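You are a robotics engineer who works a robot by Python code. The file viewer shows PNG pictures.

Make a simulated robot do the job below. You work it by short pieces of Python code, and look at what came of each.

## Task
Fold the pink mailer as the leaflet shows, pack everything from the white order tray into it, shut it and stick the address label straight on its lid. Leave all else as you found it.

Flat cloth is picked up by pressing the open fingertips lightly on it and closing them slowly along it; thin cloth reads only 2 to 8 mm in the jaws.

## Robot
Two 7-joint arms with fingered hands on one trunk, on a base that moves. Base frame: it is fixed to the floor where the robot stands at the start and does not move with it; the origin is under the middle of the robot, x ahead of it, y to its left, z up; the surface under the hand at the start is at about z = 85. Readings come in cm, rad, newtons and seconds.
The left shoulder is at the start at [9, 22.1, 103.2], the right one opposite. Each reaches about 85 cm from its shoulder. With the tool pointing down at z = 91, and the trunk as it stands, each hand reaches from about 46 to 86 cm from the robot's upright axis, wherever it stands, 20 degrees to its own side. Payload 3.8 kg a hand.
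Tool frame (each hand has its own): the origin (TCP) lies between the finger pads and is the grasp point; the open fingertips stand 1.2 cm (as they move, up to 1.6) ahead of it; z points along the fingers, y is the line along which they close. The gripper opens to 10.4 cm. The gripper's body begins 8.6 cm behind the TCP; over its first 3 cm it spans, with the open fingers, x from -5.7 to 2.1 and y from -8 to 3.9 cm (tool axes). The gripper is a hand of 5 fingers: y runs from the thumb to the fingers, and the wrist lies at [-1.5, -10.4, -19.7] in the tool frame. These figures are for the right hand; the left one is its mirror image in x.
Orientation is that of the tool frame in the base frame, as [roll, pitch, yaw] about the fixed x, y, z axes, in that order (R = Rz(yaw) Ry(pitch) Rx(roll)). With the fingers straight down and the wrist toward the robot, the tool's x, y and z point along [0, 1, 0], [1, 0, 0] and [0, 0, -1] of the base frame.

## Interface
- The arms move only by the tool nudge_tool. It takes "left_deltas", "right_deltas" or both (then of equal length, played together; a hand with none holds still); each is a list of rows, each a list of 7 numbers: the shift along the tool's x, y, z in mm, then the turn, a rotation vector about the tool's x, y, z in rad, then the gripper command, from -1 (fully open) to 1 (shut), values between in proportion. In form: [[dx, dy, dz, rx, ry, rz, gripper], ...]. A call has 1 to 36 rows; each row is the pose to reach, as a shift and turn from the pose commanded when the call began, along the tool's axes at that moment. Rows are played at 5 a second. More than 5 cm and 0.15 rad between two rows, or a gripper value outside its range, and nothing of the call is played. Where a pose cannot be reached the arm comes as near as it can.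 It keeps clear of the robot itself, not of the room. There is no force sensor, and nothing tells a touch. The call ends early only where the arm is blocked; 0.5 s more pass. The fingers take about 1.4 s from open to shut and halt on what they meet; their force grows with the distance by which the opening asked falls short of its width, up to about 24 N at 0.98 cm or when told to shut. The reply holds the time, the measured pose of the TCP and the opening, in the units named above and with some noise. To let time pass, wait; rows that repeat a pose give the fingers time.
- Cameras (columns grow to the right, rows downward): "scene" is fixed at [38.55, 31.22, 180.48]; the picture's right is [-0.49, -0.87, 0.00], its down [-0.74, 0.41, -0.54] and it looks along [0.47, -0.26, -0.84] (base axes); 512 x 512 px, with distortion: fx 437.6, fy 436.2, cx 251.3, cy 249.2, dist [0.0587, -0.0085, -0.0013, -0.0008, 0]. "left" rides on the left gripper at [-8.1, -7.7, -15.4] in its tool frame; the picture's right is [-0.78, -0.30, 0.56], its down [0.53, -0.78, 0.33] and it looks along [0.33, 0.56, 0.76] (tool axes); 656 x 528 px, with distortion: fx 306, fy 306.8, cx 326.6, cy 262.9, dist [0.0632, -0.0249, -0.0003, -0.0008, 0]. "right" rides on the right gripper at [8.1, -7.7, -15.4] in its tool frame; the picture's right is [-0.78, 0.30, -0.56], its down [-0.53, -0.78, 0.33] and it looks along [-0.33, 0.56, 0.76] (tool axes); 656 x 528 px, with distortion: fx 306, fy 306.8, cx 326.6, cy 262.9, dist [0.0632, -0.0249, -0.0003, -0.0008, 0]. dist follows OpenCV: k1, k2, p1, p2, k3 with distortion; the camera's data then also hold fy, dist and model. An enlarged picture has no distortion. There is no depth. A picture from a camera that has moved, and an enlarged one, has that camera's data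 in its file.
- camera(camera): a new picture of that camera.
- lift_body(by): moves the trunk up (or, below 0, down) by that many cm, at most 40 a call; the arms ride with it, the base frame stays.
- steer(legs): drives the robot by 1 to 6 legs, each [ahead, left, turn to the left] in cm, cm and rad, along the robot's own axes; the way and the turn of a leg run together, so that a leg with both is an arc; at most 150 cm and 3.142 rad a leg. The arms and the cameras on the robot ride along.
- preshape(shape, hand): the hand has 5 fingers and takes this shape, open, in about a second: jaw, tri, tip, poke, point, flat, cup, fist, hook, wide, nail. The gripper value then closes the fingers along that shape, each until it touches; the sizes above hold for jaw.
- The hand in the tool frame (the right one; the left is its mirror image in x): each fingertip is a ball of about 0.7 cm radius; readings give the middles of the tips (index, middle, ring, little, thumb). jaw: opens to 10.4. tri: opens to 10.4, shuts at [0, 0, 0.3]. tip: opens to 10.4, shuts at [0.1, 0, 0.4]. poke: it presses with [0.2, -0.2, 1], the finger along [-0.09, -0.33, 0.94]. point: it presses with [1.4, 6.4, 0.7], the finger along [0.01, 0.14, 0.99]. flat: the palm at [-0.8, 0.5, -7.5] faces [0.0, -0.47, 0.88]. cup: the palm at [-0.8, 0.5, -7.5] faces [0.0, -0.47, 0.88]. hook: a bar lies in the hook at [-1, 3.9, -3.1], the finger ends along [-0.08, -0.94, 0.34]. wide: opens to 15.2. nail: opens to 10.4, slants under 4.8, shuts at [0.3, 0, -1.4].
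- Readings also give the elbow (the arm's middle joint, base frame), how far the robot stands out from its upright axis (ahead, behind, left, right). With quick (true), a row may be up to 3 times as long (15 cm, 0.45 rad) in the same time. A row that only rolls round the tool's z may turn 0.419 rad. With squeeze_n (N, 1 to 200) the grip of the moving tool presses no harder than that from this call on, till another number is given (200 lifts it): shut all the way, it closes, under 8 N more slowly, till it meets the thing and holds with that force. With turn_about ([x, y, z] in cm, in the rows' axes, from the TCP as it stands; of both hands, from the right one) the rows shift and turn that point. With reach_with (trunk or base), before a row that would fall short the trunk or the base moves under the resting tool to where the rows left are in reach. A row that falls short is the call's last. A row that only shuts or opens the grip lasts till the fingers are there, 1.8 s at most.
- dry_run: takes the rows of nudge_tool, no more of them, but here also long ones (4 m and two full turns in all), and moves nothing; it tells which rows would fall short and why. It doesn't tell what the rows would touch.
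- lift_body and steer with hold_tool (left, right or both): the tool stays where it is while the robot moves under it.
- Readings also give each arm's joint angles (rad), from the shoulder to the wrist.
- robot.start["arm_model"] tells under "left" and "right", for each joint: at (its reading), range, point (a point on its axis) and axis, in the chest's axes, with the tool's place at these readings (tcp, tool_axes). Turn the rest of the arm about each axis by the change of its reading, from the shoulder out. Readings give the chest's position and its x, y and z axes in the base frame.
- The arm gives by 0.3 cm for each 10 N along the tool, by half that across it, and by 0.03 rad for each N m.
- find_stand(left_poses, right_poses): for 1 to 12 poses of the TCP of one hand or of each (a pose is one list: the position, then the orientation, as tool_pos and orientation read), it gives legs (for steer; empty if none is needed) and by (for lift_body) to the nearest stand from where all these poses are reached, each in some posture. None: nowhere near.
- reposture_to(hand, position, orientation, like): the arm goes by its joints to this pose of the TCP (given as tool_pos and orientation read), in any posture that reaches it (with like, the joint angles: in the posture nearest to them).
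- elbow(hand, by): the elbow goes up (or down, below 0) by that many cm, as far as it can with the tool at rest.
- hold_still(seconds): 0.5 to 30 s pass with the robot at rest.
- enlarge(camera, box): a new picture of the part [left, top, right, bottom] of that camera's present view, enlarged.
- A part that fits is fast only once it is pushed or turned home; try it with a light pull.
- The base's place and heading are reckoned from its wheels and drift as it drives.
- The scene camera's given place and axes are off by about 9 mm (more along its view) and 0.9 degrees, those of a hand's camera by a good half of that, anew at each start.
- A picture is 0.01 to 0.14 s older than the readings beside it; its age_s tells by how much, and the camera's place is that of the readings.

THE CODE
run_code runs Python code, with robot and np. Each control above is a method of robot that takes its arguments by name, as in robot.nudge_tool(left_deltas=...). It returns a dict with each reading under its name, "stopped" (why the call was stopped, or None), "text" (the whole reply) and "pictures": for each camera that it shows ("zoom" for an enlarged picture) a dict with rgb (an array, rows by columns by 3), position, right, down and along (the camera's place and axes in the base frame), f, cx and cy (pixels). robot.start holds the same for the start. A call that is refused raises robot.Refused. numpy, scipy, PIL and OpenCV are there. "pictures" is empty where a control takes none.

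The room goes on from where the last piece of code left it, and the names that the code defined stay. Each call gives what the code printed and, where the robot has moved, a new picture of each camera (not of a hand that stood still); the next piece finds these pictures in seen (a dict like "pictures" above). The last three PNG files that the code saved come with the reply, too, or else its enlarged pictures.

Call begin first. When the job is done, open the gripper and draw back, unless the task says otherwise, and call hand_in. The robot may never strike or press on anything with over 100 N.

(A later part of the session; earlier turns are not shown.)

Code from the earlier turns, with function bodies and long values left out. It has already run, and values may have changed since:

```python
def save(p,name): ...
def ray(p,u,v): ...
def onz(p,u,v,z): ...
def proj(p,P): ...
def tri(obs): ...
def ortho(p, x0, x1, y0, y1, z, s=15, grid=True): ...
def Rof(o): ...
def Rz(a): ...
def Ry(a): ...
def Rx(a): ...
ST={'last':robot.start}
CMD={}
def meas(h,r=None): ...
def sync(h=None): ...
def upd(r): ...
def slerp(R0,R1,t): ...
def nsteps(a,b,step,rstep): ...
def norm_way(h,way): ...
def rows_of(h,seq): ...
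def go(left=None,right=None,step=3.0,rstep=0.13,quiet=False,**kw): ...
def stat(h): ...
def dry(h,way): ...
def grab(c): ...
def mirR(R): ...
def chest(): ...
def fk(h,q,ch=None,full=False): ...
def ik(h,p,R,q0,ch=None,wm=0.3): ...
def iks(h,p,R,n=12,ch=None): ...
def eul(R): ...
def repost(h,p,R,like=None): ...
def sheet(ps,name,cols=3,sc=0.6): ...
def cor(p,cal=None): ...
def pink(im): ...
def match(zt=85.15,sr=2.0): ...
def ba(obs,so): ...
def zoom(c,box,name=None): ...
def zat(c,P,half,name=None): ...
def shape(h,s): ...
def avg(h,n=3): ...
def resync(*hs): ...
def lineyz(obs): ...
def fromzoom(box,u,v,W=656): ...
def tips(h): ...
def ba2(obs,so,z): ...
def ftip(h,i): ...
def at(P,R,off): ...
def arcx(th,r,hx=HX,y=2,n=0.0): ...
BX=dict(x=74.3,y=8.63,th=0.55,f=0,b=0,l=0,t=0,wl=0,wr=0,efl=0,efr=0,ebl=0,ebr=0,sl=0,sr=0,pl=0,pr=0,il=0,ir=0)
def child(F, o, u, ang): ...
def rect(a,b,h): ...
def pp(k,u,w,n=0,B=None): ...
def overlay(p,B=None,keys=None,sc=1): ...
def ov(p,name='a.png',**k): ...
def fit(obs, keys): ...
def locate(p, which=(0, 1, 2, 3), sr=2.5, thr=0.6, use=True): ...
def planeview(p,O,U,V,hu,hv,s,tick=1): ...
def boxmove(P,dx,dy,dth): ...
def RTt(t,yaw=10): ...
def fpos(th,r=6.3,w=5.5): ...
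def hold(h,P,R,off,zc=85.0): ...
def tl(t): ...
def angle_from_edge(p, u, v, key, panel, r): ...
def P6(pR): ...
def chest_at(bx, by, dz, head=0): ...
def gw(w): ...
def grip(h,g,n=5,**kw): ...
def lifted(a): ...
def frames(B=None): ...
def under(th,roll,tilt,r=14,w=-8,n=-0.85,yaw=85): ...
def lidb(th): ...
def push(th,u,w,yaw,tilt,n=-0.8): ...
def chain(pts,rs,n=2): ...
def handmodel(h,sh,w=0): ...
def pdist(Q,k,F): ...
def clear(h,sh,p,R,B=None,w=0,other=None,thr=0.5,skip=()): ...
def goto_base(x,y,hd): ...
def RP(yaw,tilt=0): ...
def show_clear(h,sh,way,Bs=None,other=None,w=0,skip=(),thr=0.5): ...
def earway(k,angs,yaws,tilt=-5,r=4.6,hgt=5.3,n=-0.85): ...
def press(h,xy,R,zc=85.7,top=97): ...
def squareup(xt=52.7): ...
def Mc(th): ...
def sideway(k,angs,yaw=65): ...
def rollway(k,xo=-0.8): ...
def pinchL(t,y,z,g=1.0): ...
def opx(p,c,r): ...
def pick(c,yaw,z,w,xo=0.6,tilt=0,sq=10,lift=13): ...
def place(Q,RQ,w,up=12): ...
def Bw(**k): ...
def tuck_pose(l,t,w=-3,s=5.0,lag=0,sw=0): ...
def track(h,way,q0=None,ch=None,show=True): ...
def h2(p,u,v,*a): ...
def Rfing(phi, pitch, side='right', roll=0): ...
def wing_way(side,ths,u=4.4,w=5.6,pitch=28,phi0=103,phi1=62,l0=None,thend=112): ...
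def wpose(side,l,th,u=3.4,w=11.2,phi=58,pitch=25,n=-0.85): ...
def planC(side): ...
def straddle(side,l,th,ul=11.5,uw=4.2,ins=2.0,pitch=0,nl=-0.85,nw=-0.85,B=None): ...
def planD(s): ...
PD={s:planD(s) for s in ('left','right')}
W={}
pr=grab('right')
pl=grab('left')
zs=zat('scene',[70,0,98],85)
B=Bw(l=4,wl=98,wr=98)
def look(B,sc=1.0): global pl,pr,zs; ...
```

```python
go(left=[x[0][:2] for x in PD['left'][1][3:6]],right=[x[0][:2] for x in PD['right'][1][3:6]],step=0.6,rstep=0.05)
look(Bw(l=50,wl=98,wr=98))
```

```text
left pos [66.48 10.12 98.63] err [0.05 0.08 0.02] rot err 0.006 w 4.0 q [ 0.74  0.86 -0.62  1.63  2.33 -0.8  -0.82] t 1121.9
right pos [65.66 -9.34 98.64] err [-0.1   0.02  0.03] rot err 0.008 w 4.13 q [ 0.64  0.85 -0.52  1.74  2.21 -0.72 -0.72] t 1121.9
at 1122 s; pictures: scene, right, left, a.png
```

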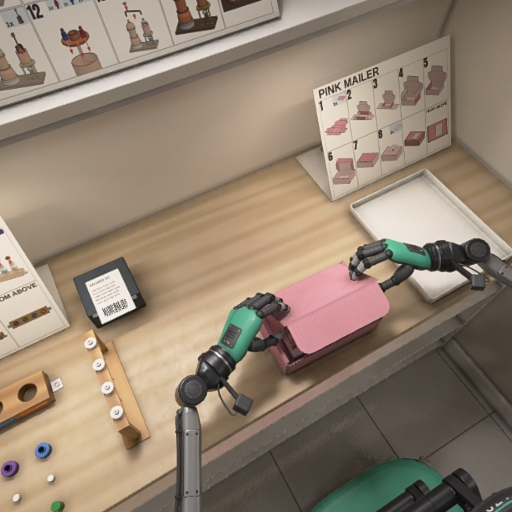

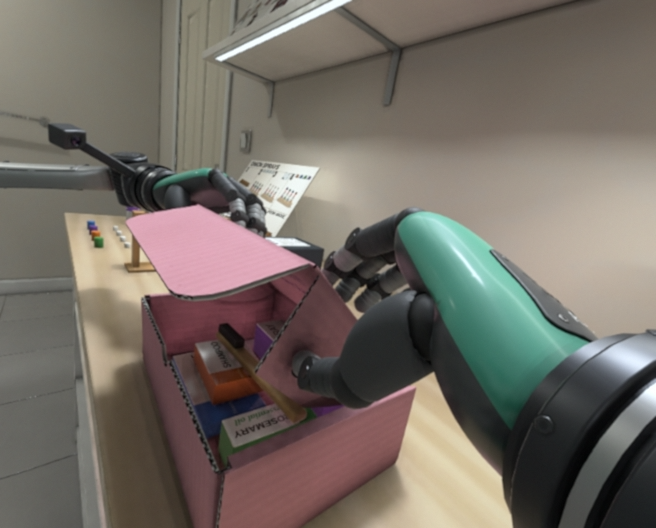

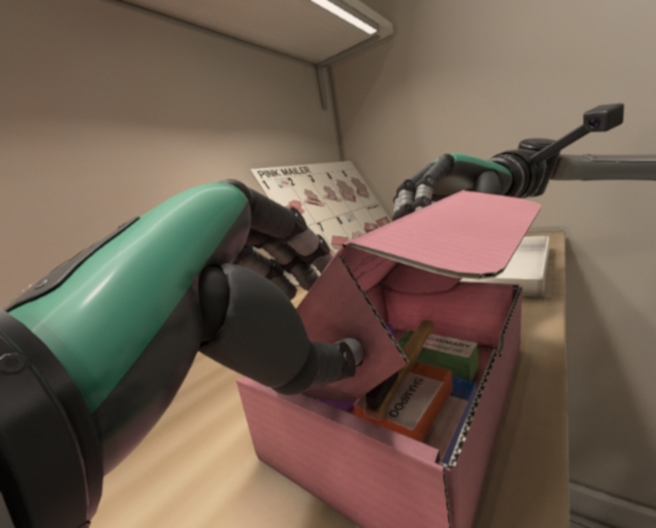

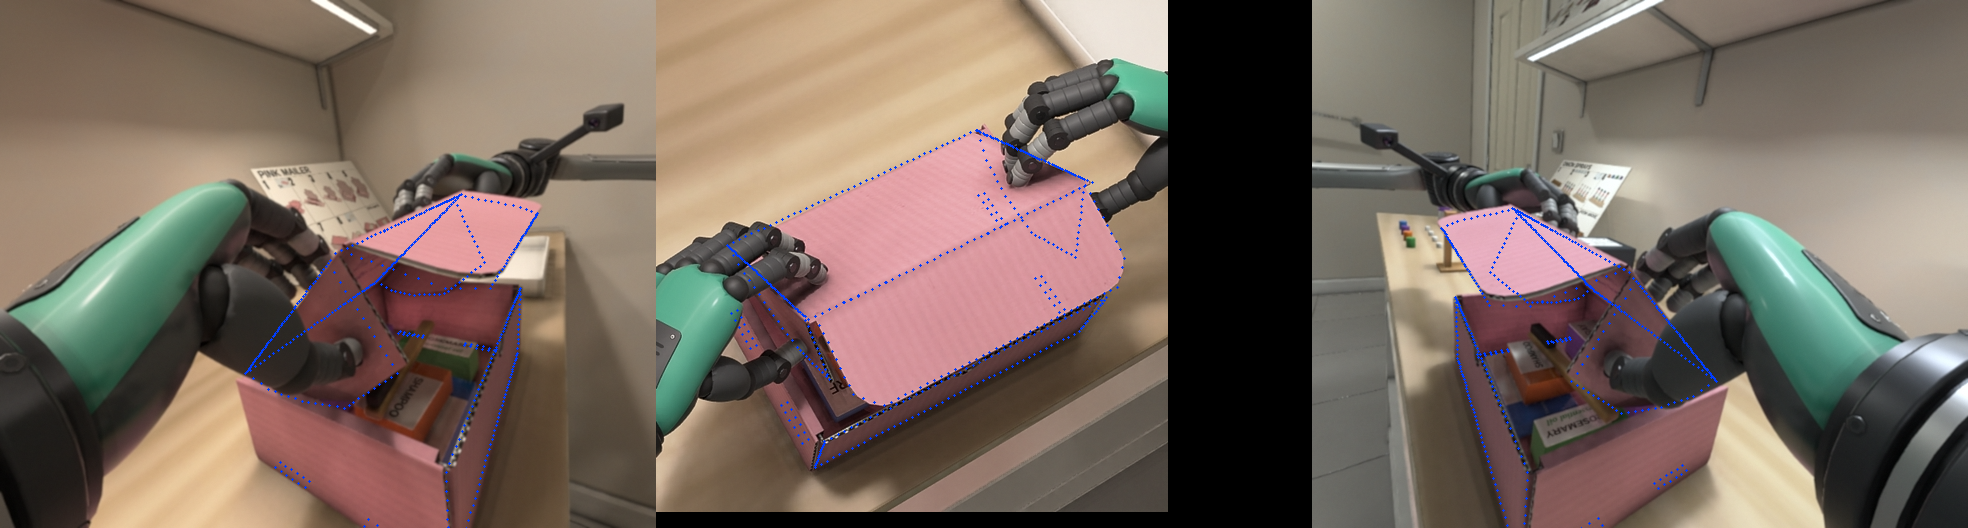

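```python
go(left=[x[0][:2] for x in PD['left'][1][6:]],right=[x[0][:2] for x in PD['right'][1][6:]],step=0.6,rstep=0.05)
look(Bw(l=63,wl=98,wr=98)); S1=[overlay(p,Bw(l=63,wl=98,wr=98),keys=['l','t','wl','wr','f']) for p in (pl,zs,pr)]
W={}
for s,sg in (('left',1),('right',-1)):
    p,R=CMD[s][:2]; W[s]=[(p+[0,sg*1.3,0],R)]
go(left=W['left'],right=W['right'],step=0.3)
look(Bw(l=63,wl=90,wr=90)); sheet(S1+[overlay(p,Bw(l=63,wl=90,wr=90),keys=['l','t','wl','wr','f']) for p in (pl,zs,pr)],'a.png',3,0.9)
```

```text
left pos [65.37  9.98 96.52] err [ 0.11 -0.1   0.11] rot err 0.006 w 4.03 q [ 0.59  0.82 -0.51  1.67  2.38 -0.8  -1.15] t 1123.6
right pos [64.67 -9.4  96.49] err [ 0.09 -0.09  0.08] rot err 0.008 w 4.2 q [ 0.47  0.79 -0.4   1.76  2.25 -0.73 -1.06] t 1123.6
left pos [65.3  11.3  96.44] err [ 0.04 -0.08  0.03] rot err 0.005 w 3.98 q [ 0.57  0.83 -0.48  1.66  2.39 -0.82 -1.15] t 1125.1
right pos [ 64.67 -10.67  96.34] err [ 0.09 -0.06 -0.07] rot err 0.008 w 4.01 q [ 0.46  0.79 -0.38  1.74  2.27 -0.76 -1.08] t 1125.1
at 1125 s; pictures: scene, right, left, a.png
```

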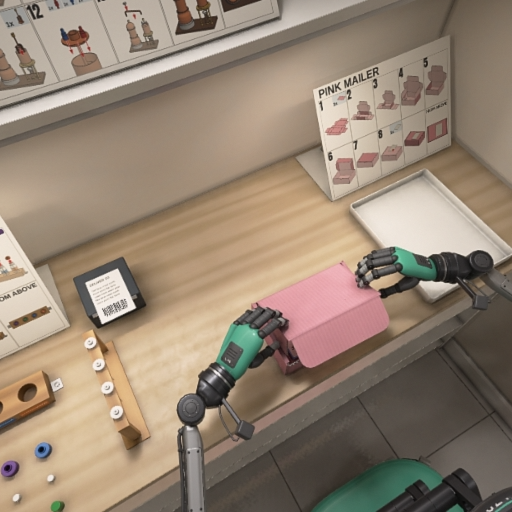

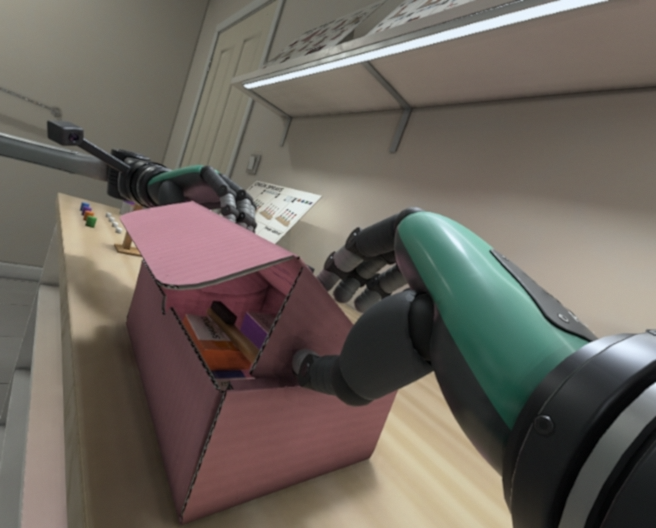

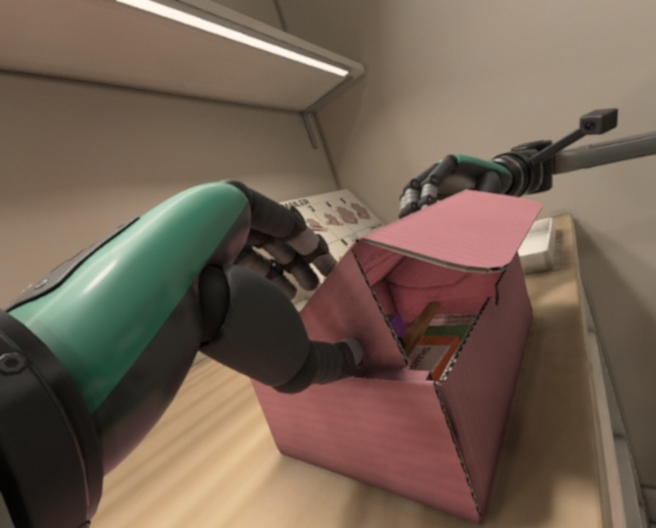

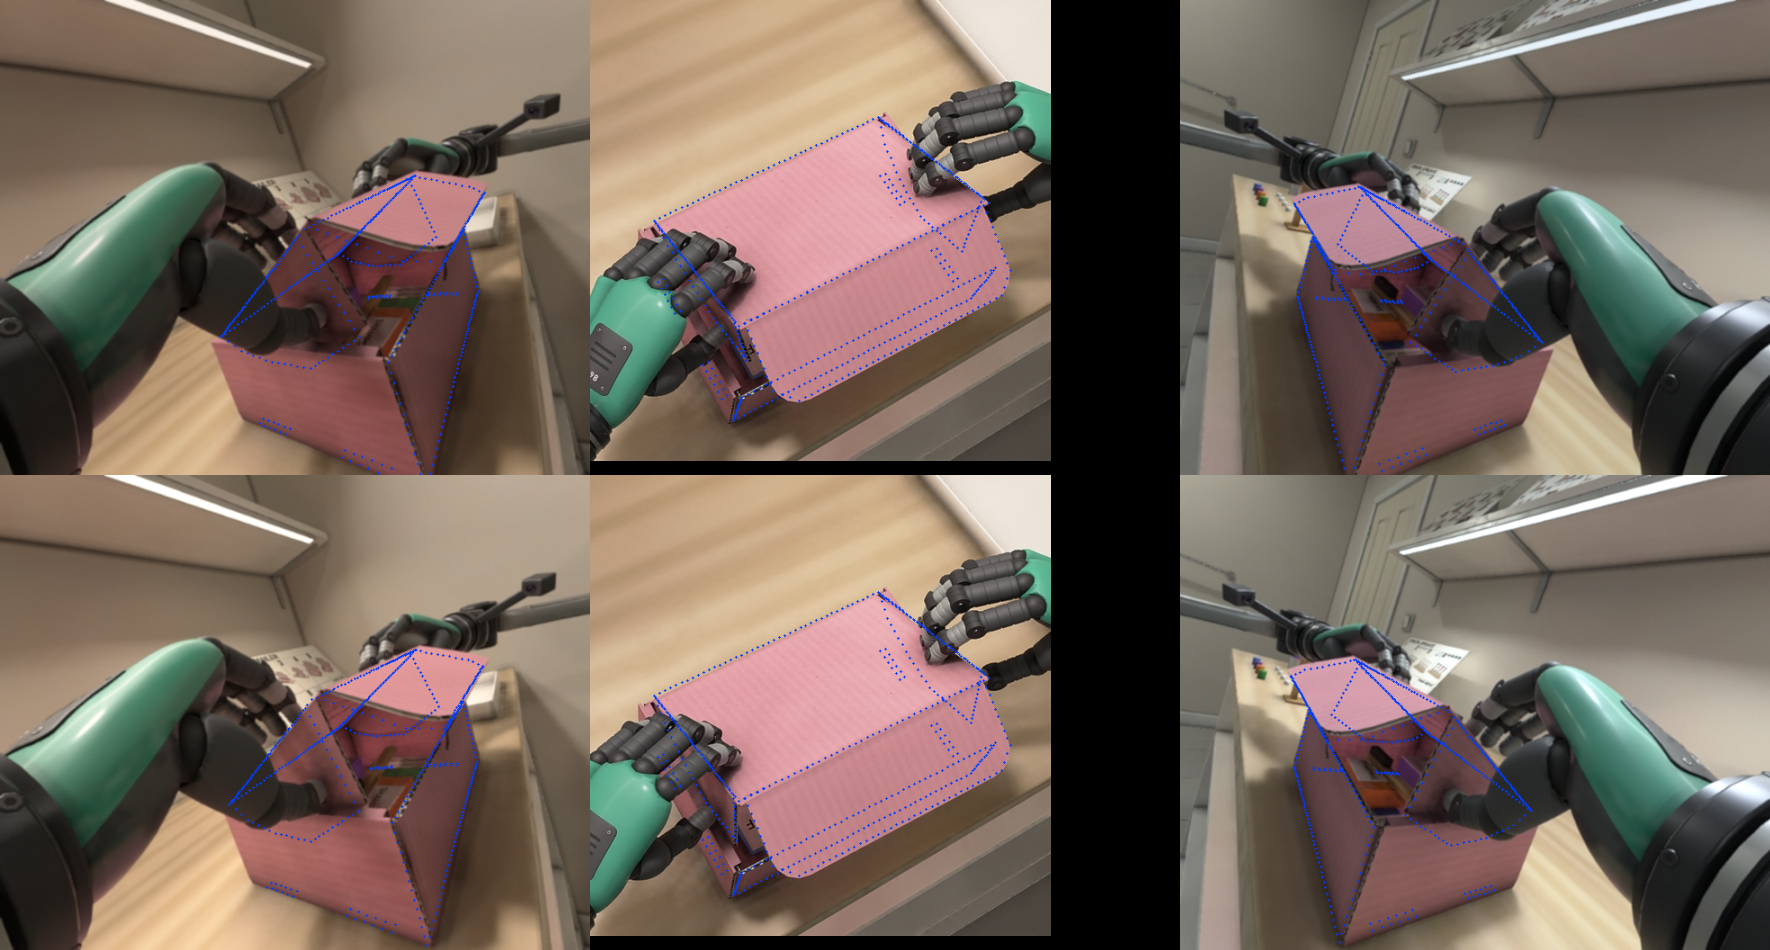

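```python
W={}
for s,sg in (('left',1),('right',-1)):
    p,R=CMD[s][:2]; W[s]=[(p+[0.5,0,1.0],R)]
go(left=W['left'],right=W['right'],step=0.3); upd(robot.hold_still(seconds=2))
look(Bw(l=63,wl=90,wr=90))
```

```text
left pos [65.85 11.39 97.37] err [ 0.09  0.01 -0.04] rot err 0.004 w 3.98 q [ 0.6   0.83 -0.49  1.65  2.38 -0.83 -1.13] t 1126.5
right pos [ 65.15 -10.68  97.28] err [ 0.07 -0.07 -0.13] rot err 0.005 w 4.03 q [ 0.49  0.79 -0.38  1.74  2.26 -0.76 -1.05] t 1126.5
at 1128 s; pictures: scene, right, left, a.png
```

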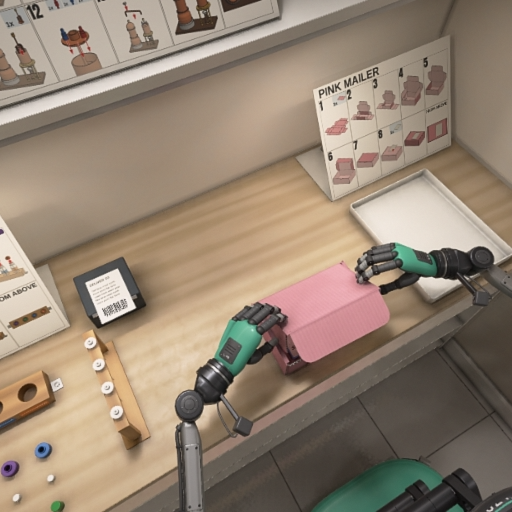

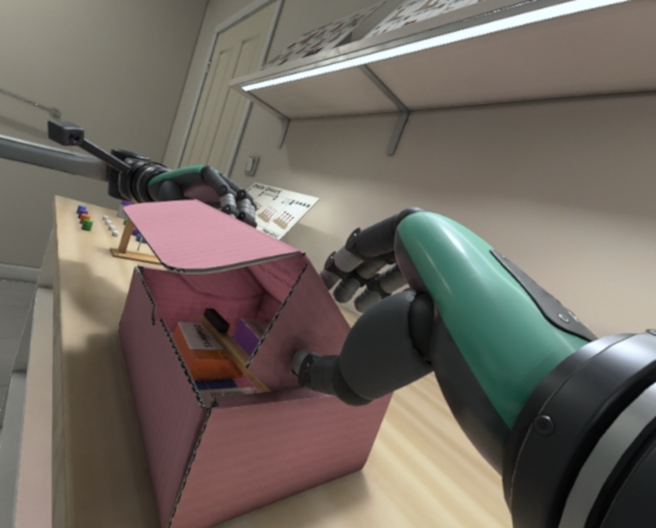

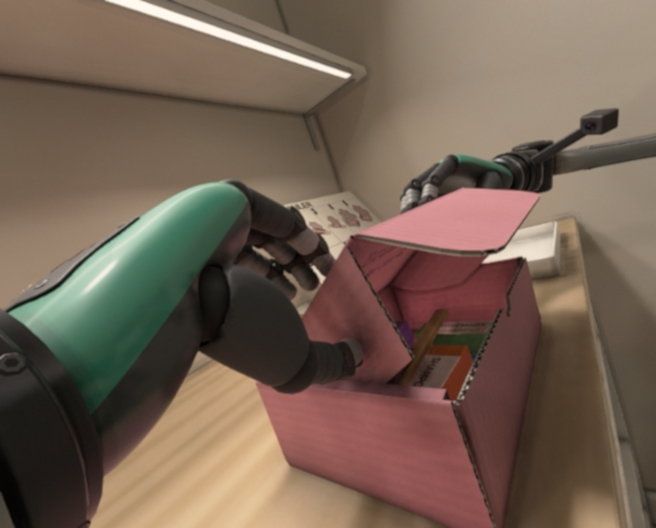

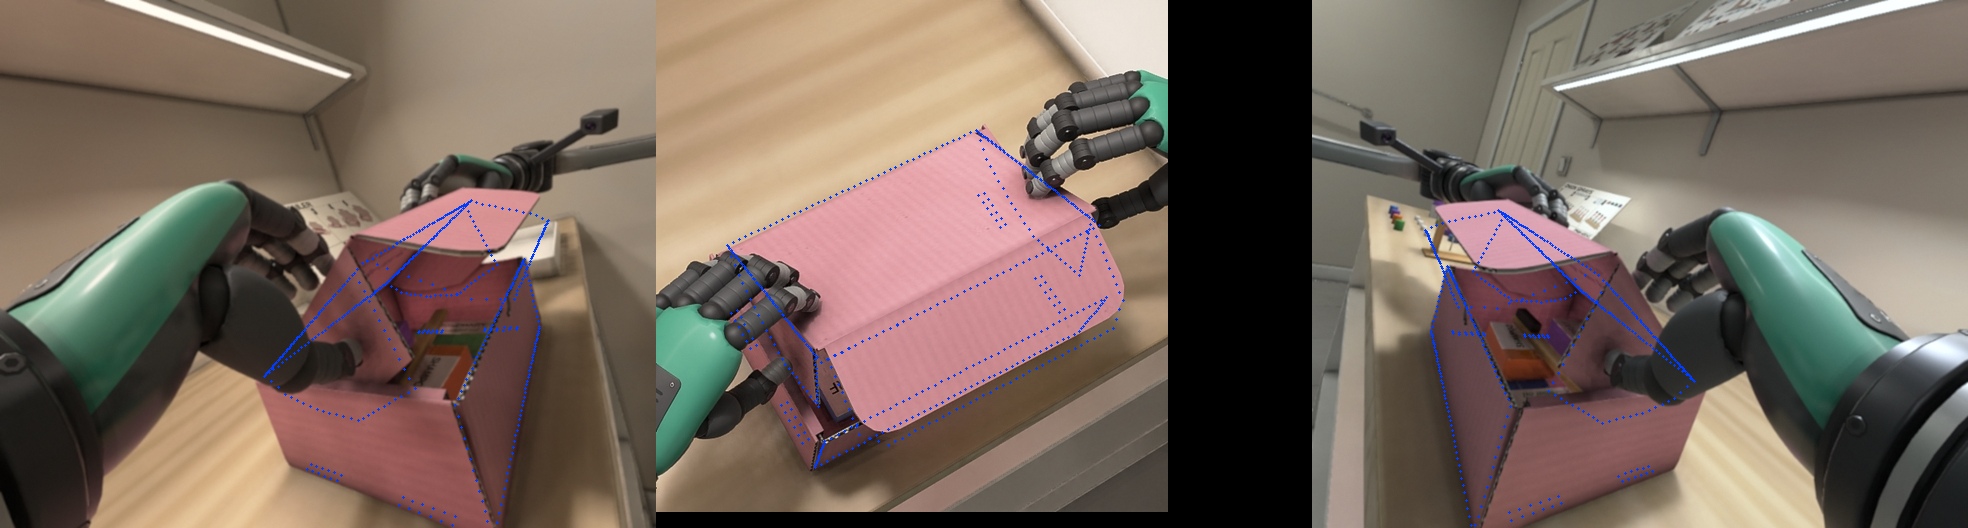

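```python
BX.update(l=57,wl=90,wr=90,t=60)
from scipy.optimize import brentq
def front(l,t,s=4.0,w=-0.5,D=6.1,nl=-0.85,nt=-0.85):
    B=Bw(l=l,t=t); Tt=pp('t',s,w,nt,B)
    ins=brentq(lambda i:np.linalg.norm(pp('l',15-i,w,nl,B)-Tt)-D,-0.5,9)
    Fi=pp('l',15-ins,w,nl,B); y=(Fi-Tt)/D; x=frames(B)['l'][1][:,1]
    R=np.array([x,y,np.cross(x,y)]).T
    return ((Tt+Fi)/2-R@[0,-0.05,0.32],R),B,ins
FR=[front(57,60,nl=-1.0,nt=-1.2),front(60,62),front(60,75),front(60,90),front(60,104),front(66,104),front(71,104)]
pL,RL_=meas('left'); pR,RR_=CMD['right']
p0,R0=FR[0][0]
wr=[(pR+[0,-4,0.5],RR_),(pR+[-3,-8,6],RR_),(np.array([58,-10,108.]),RP(30,20)),(p0+[0,0,6],R0),(p0+[0,0,2],R0)]
for x in wr: print(clear('right','jaw',*x,w=4.6,other=('left','jaw',pL,RL_,4.1),thr=0.6))
for x,B,i in FR: print(round(i,1),x[0],x[1][:,2].round(2),clear('right','jaw',*x,B=B,w=4.6,other=('left','jaw',pL,RL_,4.1),thr=0.6))
track('right',wr+[x[0] for x in FR]); print(dry('right',wr+[x[0] for x in FR]).split('\n')[0])
RB=RP(-78,12); Pb=pp('b',5.0,0.5,-1.45)+[0,0,0.2]; print(Pb)
wl=[(pL+[0,4,0.5],RL_),(pL+[1,7,7],RL_),(np.array([74,14,106.]),RB),(Pb+[1.5,0,11],RB),(Pb+[1.2,0,0],RB),(Pb,RB)]
for x in wl: print(clear('left','jaw',*x,B=FR[1][1],w=1,other=('right','jaw')+FR[1][0]+(4.6,),thr=0.8))
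print(clear('left','jaw',Pb,RB,B=FR[4][1],w=1,other=('right','jaw')+FR[4][0]+(4.6,),thr=0.8))
track('left',wl); print(dry('left',wl).split('\n')[0])
```

```text
[]
[]
[]
[]
[]
1.7 [ 61.82  -0.01 100.92] [ 0.08 -0.   -1.  ] ['index-l 0.2', 'middle-l 0.2', 'ring-l 0.4', 'thumb-t 0.4']
2.0 [61.58 -0.   99.84] [ 0.15 -0.01 -0.99] ['index-l 0.0', 'middle-l 0.0', 'ring-l 0.3', 'thumb-t 0.1']
2.3 [61.85 -0.01 99.34] [ 0.27 -0.01 -0.96] ['index-l 0.0', 'middle-l 0.0', 'ring-l 0.2', 'thumb-t 0.1']
2.8 [62.4  -0.03 98.77] [ 0.35 -0.01 -0.94] ['index-l 0.0', 'middle-l 0.0', 'ring-l 0.2', 'thumb-t 0.1']
3.7 [63.16 -0.06 98.23] [ 0.37 -0.01 -0.93] ['index-l 0.0', 'middle-l 0.0', 'ring-l 0.2', 'thumb-t 0.1']
3.7 [62.61 -0.04 96.94] [ 0.47 -0.02 -0.88] ['index-l 0.0', 'middle-l 0.0', 'ring-l 0.2', 'thumb-t 0.1']
3.7 [62.26 -0.02 95.83] [ 0.54 -0.02 -0.84] ['index-l 0.0', 'middle-l 0.0', 'ring-l 0.2', 'thumb-t 0.1']
   [ 0.39  0.46  0.04  1.71  1.86 -1.14 -0.87] e 0.00 m 0.80 [ 27. -35.  91.]
   [ 0.36  0.53  0.19  1.83  1.9  -1.22 -0.72] e 0.00 m 0.68 [ 26. -37.  91.]
   [ 1.44  1.17 -1.    2.39  1.09 -1.09  0.76] e 0.01 m 0.12 [ 31. -48. 113.]
   [ 2.11  0.49 -1.65  1.93  1.22 -1.48  1.5 ] e 0.00 m 0.53 [ 42. -33. 125.]
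   [ 2.02  0.49 -1.68  1.97  1.12 -1.47  1.55] e 0.00 m 0.54 [ 43. -33. 123.]
   [ 1.97  0.5  -1.69  1.98  1.07 -1.46  1.57] e 0.00 m 0.53 [ 43. -33. 122.]
   [ 1.94  0.5  -1.7   2.05  0.94 -1.48  1.64] e 0.00 m 0.47 [ 44. -33. 121.]
   [ 1.89  0.5  -1.71  2.11  0.76 -1.53  1.7 ] e 0.00 m 0.41 [ 44. -34. 119.]
   [ 1.81  0.51 -1.71  2.13  0.6  -1.57  1.71] e 0.00 m 0.38 [ 44. -34. 117.]
   [ 1.75  0.51 -1.68  2.12  0.53 -1.58  1.69] e 0.00 m 0.40 [ 44. -34. 116.]
   [ 1.16  0.47 -1.28  2.16  0.02 -1.71  1.32] e 0.01 m 0.30 [ 41. -33. 101.]
   [ 0.75  0.35 -1.04  2.18 -0.37 -1.6   1.05] e 0.00 m 0.33 [ 35. -30.  93.]
every row is in reach
[76.57  0.48 90.25]
['wrist-RACK 0.4']
[]
[]
[]
['thumb-b 0.3', 'thumb-l 0.3']
['index-b 0.4', 'index-l 0.6', 'thumb-b -0.5', 'thumb-l -0.4']
['index-b 0.4', 'index-l 0.6', 'thumb-b -0.5', 'thumb-l -0.4']
   [ 0.47  0.47  0.02  1.6   1.9  -1.23 -0.91] e 0.00 m 0.77 [29. 35. 91.]
   [ 0.6   0.53  0.06  1.58  1.92 -1.29 -0.78] e 0.00 m 0.72 [31. 37. 94.]
   [ 1.53  0.61 -0.96  1.1   1.88 -1.42 -0.91] e 0.00 m 0.58 [ 43.  37. 112.]
   [ 1.54  0.21 -0.97  0.76  1.72 -1.29 -0.94] e 0.00 m 0.62 [ 46.  26. 112.]
   [ 1.34  0.2  -0.94  0.75  1.65 -1.18 -1.07] e 0.00 m 0.60 [ 45.  26. 106.]
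   [ 1.31  0.26 -0.94  0.88  1.64 -1.17 -1.01] e 0.00 m 0.66 [ 45.  27. 105.]
every row is in reach
at 1128 s; pictures: scene
```

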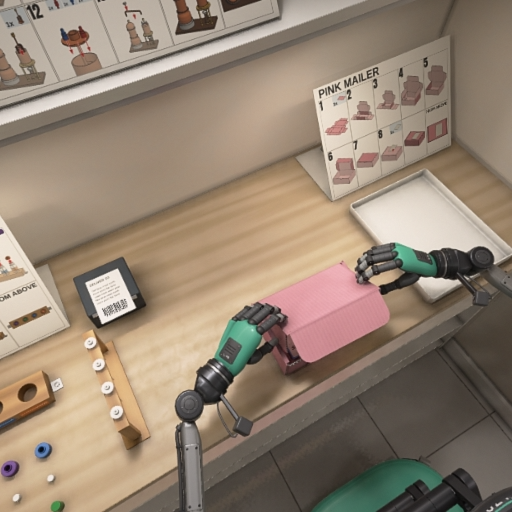

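```python
wr=[(pR+[0,-2,0.8],RR_),(pR+[-2,-5,8],RR_,gw(4.6)),(np.array([59,-10,109.]),RP(30,15)),(p0+[0,0,6],R0)]
print(dry('right',wr+[x[0] for x in FR]).split('\n')[0])
go(right=wr,step=2,rstep=0.1); resync('right')
go(right=[(p0+[0,0,2],R0)],step=1)
look(BX)
```

```text
every row is in reach
right pos [ 61.93  -0.06 106.86] err [ 0.11 -0.05 -0.06] rot err 0.004 w 4.59 q [ 1.57  0.4  -1.12  1.94  0.83 -1.86  1.26] t 1133.4
right pos [ 61.8   -0.11 102.76] err [-0.02 -0.1  -0.16] rot err 0.005 w 4.59 q [ 1.49  0.43 -1.17  1.98  0.76 -1.81  1.3 ] t 1136.1
at 1136 s; pictures: scene, right, a.png
```

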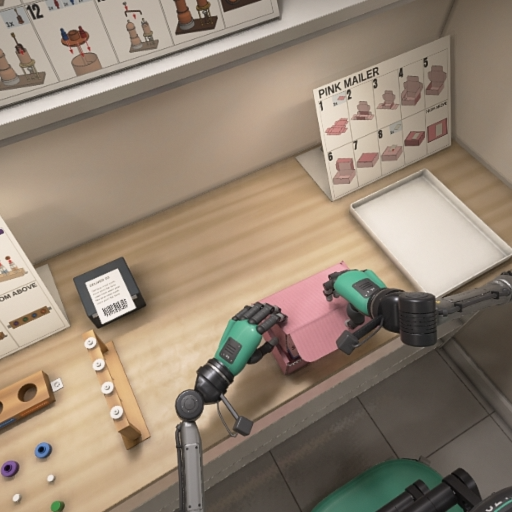

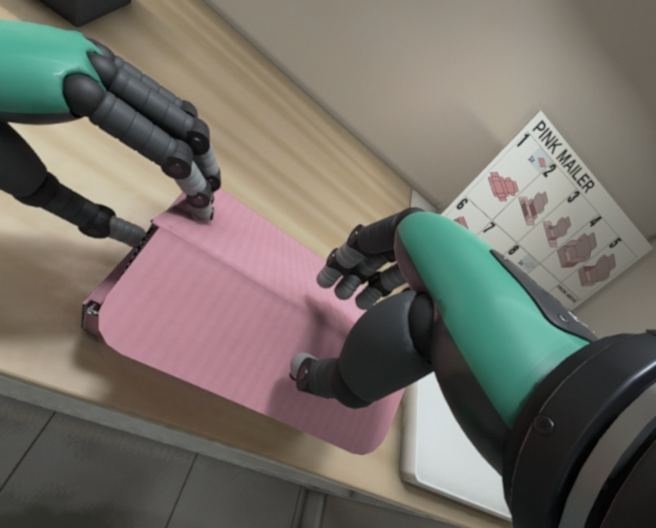

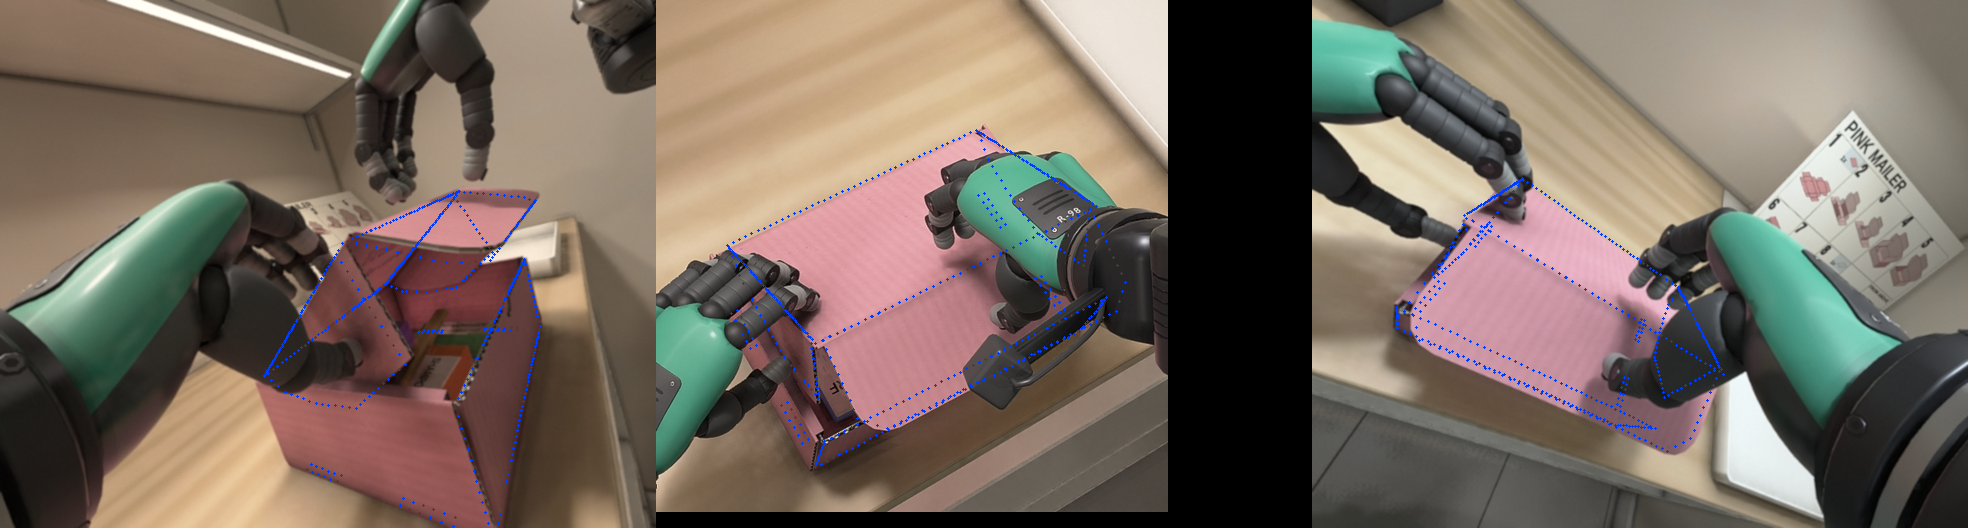

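```python
go(right=[FR[0][0],FR[1][0]],step=0.5)
RB=RP(-92,10); Pb=pp('b',5.0,0.0,-1.45)+[0,0,0.2]
pL,RL_=CMD['left']
wl=[(pL+[0,0.6,3],RL_),(pL+[1,1.5,9],RL_),(np.array([74,13,107.]),RB,gw(0.8)),(Pb+[1.8,0,12],RB),(Pb+[1.5,0,4],RB),(Pb+[1.2,0,0],RB),(Pb,RB)]
for x in wl: print(clear('left','jaw',*x[:2],B=FR[1][1],w=1,other=('right','jaw')+FR[1][0]+(4.6,),thr=0.8))
track('left',wl); print(dry('left',wl).split('\n')[0])
```

```text
right pos [61.58 -0.08 99.71] err [ 0.   -0.08 -0.13] rot err 0.008 w 4.72 q [ 1.44  0.46 -1.25  2.05  0.63 -1.76  1.36] t 1137.9
['thumb-l 0.5', 'thumb-wl 0.5']
[]
[]
[]
[]
[]
['index-b -0.0', 'index-l 0.1', 'thumb-b 0.1', 'thumb-l 0.1']
   [ 0.5   0.48 -0.06  1.68  1.88 -1.13 -0.82] e 0.00 m 0.83 [29. 36. 92.]
   [ 0.63  0.48 -0.03  1.68  1.84 -1.18 -0.68] e 0.00 m 0.82 [32. 36. 94.]
   [ 1.67  0.44 -1.06  0.77  1.98 -1.62 -1.19] e 0.00 m 0.39 [ 45.  32. 116.]
   [ 1.72 -0.05 -0.95  0.2   1.77 -1.5  -1.36] e 1.27 m 0.16 [ 46.  18. 117.]
   [ 1.58 -0.05 -0.86  0.2   1.66 -1.43 -1.45] e 0.96 m 0.17 [ 46.  18. 113.]
   [ 1.52 -0.06 -0.83  0.2   1.61 -1.39 -1.49] e 0.99 m 0.17 [ 46.  18. 112.]
   [ 1.49 -0.02 -0.88  0.28  1.66 -1.4  -1.45] e 0.09 m 0.24 [ 46.  19. 111.]
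left hand would fall short: row 4, 5, 6 (row 4: the arm is stretched; short by 3.8 cm and 0.0 rad; another posture of the arm reaches the last pose; with reach_with the robot looks for a place from which the rows are in reach)
at 1138 s; pictures: scene, right
```

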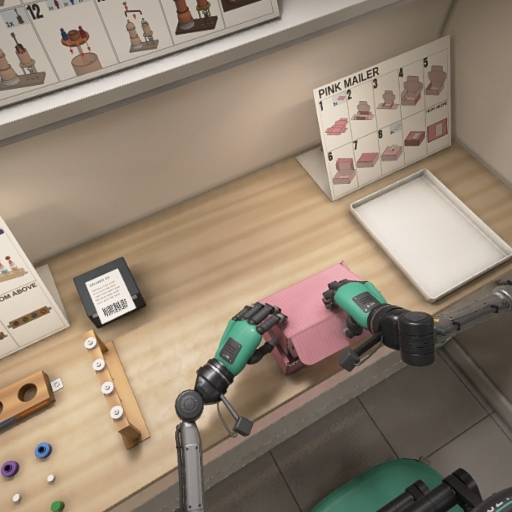

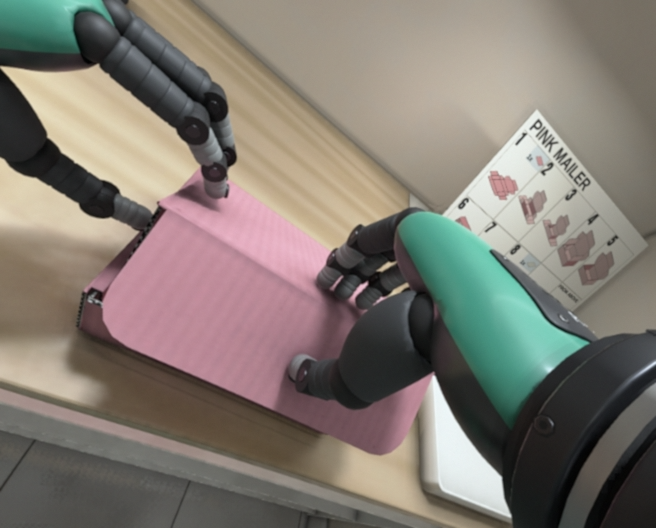

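```python
RB=RP(-80,12); Pb=pp('b',5.0,1.0,-1.9)+[0,0,0.2]
wl=[(pL+[0,0.6,3],RL_),(pL+[1,1.5,9],RL_),(np.array([74,13,107.]),RB,gw(0.8)),(Pb+[1.0,0,10],RB),(Pb+[1.0,0,4],RB),(Pb+[0.8,0,0],RB),(Pb,RB)]
for x in wl: print(clear('left','jaw',*x[:2],B=FR[1][1],w=1,other=('right','jaw')+FR[1][0]+(4.6,),thr=0.8))
t=dry('left',wl).split('\n')[0]; print(t)
if 'every' in t:
    go(left=wl[:4],step=2,rstep=0.1); resync('left'); go(left=wl[4:6],step=1.2); look(FR[1][1])
```

```text
['thumb-l 0.5', 'thumb-wl 0.5']
[]
[]
[]
[]
['thumb-b 0.5', 'thumb-l 0.5']
['index-b 0.8', 'thumb-b -0.1', 'thumb-l -0.1']
every row is in reach
left pos [ 77.91   0.55 100.19] err [-0.12 -0.41 -0.04] rot err 0.008 w 1.07 q [ 1.55  0.21 -1.01  0.73  1.77 -1.29 -1.  ] t 1143.1
left pos [78.05  1.2  90.36] err [0.22 0.24 0.13] rot err 0.004 w 1.07 q [ 1.4   0.2  -1.03  0.67  1.78 -1.19 -1.16] t 1146.9
at 1147 s; pictures: scene, left, a.png
```

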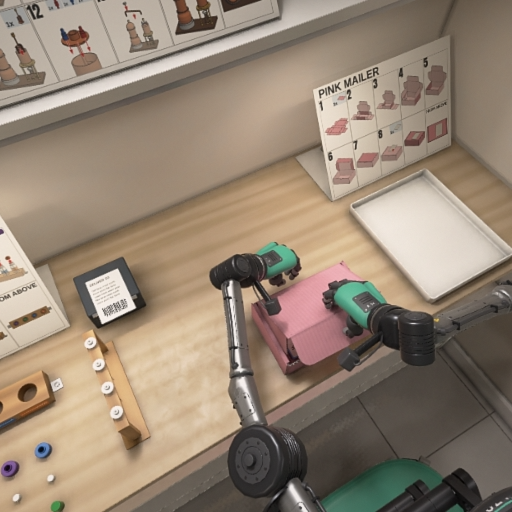

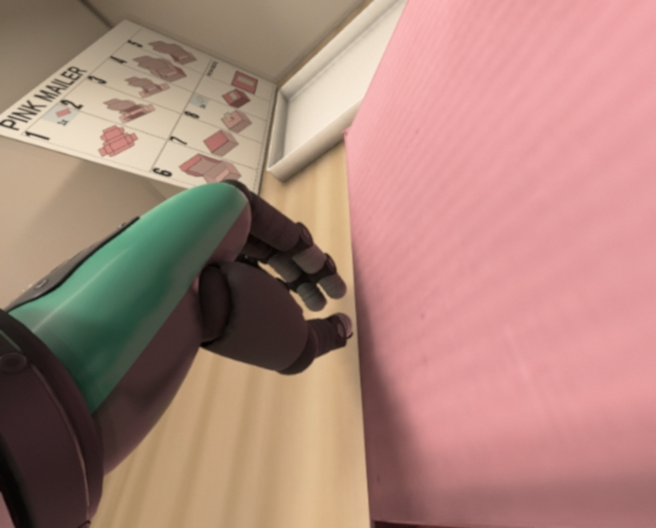

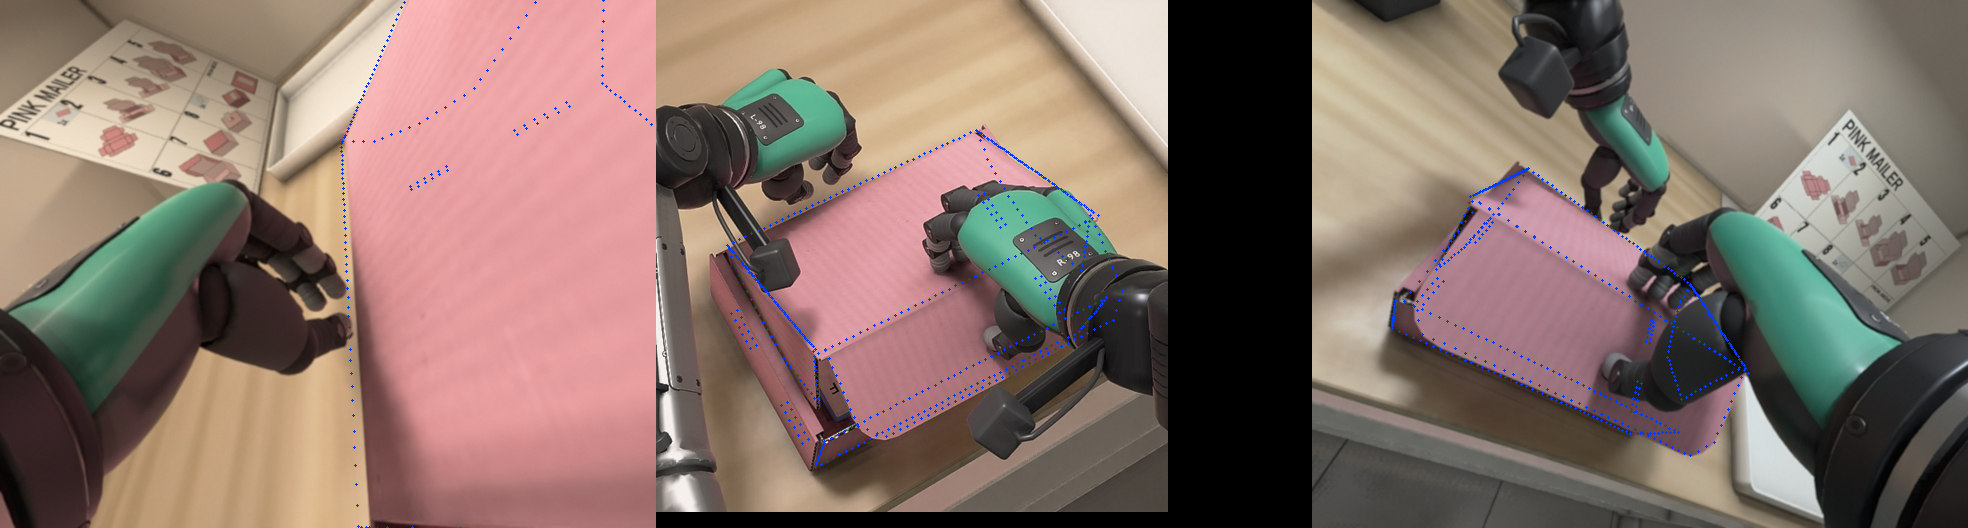

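```python
Pb2=Pb+[-0.55,-2.2,0]
print(dry('left',[(Pb2+[0.8,0,0],RB),(Pb2,RB)]).split('\n')[0])
go(left=[(Pb2+[1.0,0,0],RB),(Pb2,RB)],step=0.5)
p1=grab('left')
go(right=[FR[2][0],FR[3][0]],step=0.4,rstep=0.04); stat('left')
look(FR[3][1])
```

```text
every row is in reach
left pos [76.59 -1.12 90.26] err [0.11 0.12 0.03] rot err 0.005 w 1.07 q [ 1.37  0.22 -1.05  0.81  1.75 -1.14 -1.06] t 1148.8
right pos [62.3   0.03 98.9 ] err [-0.1   0.06  0.13] rot err 0.006 w 4.7 q [ 1.42  0.49 -1.36  2.14  0.37 -1.72  1.44] t 1150.6
left pos [76.57 -1.1  90.29] err [0.09 0.14 0.06] rot err 0.005 w 1.07 q [ 1.37  0.22 -1.05  0.8   1.75 -1.15 -1.06] t 1150.6
at 1151 s; pictures: scene, right, left, a.png
```

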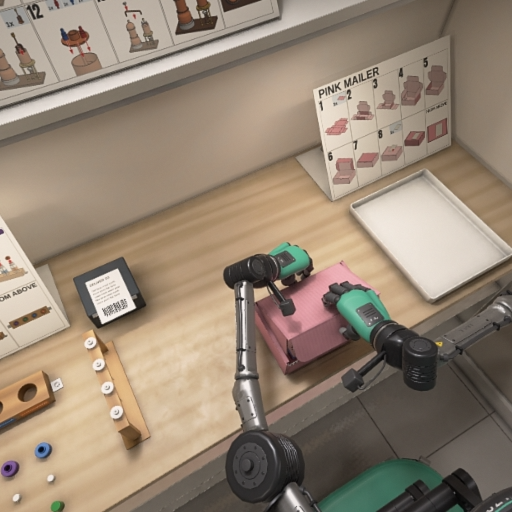

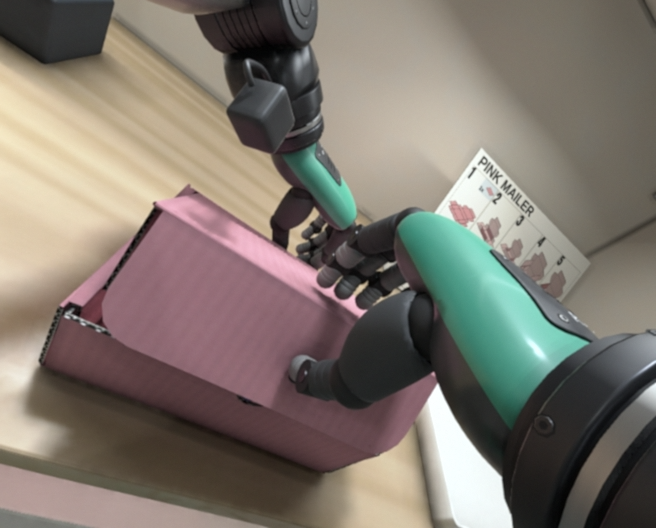

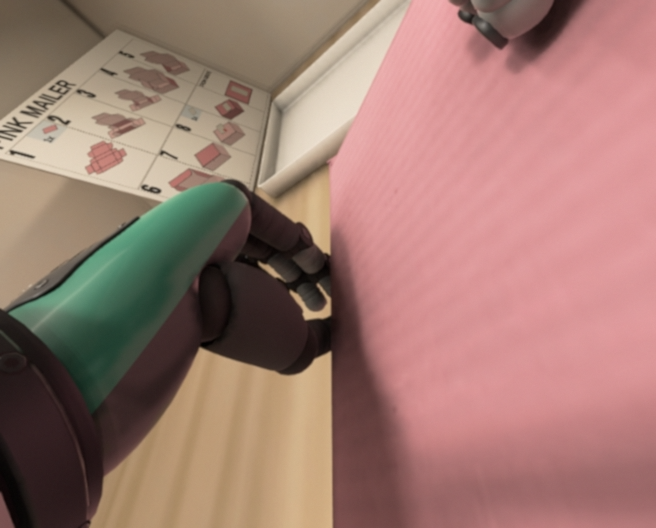

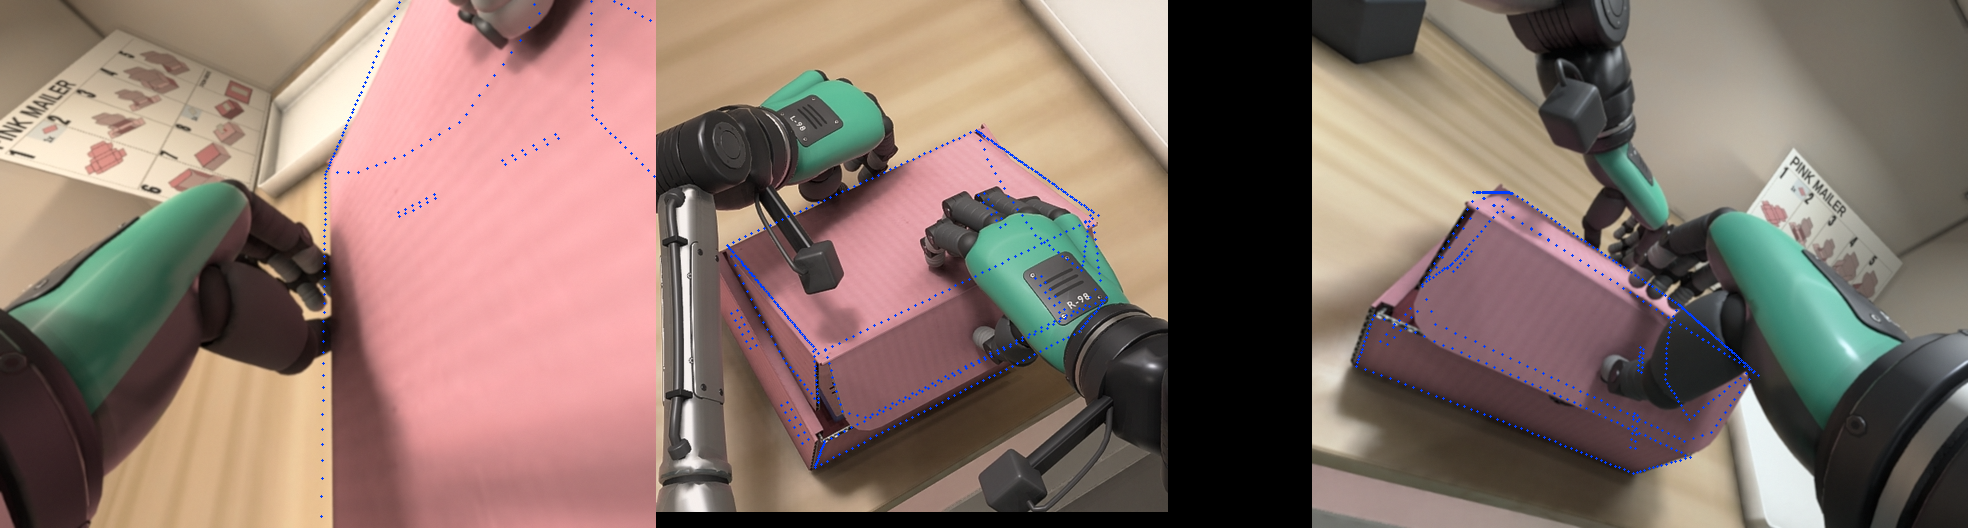

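```python
F1=front(58,97); F2=front(57.5,106)
go(right=[F1[0],F2[0]],step=0.3,rstep=0.04); stat('left')
pr=grab('right'); z1=zat('right',pp('f',7.3,-8),90); zs=zat('scene',pp('f',7.3,-6),45)
B=Bw(l=60,t=102)
sheet([overlay(p,B,keys=['l','t','f']) for p in (pr,z1,zs)],'a.png',3,1.0)
```

```text
right pos [63.24  0.   98.63] err [-0.31  0.07 -0.04] rot err 0.003 w 4.63 q [ 1.44  0.49 -1.36  2.1   0.4  -1.69  1.43] t 1152.2
left pos [76.59 -1.11 90.29] err [0.11 0.13 0.06] rot err 0.005 w 0.96 q [ 1.37  0.22 -1.04  0.8   1.75 -1.15 -1.06] t 1152.2
at 1152 s; pictures: scene, right, a.png
```

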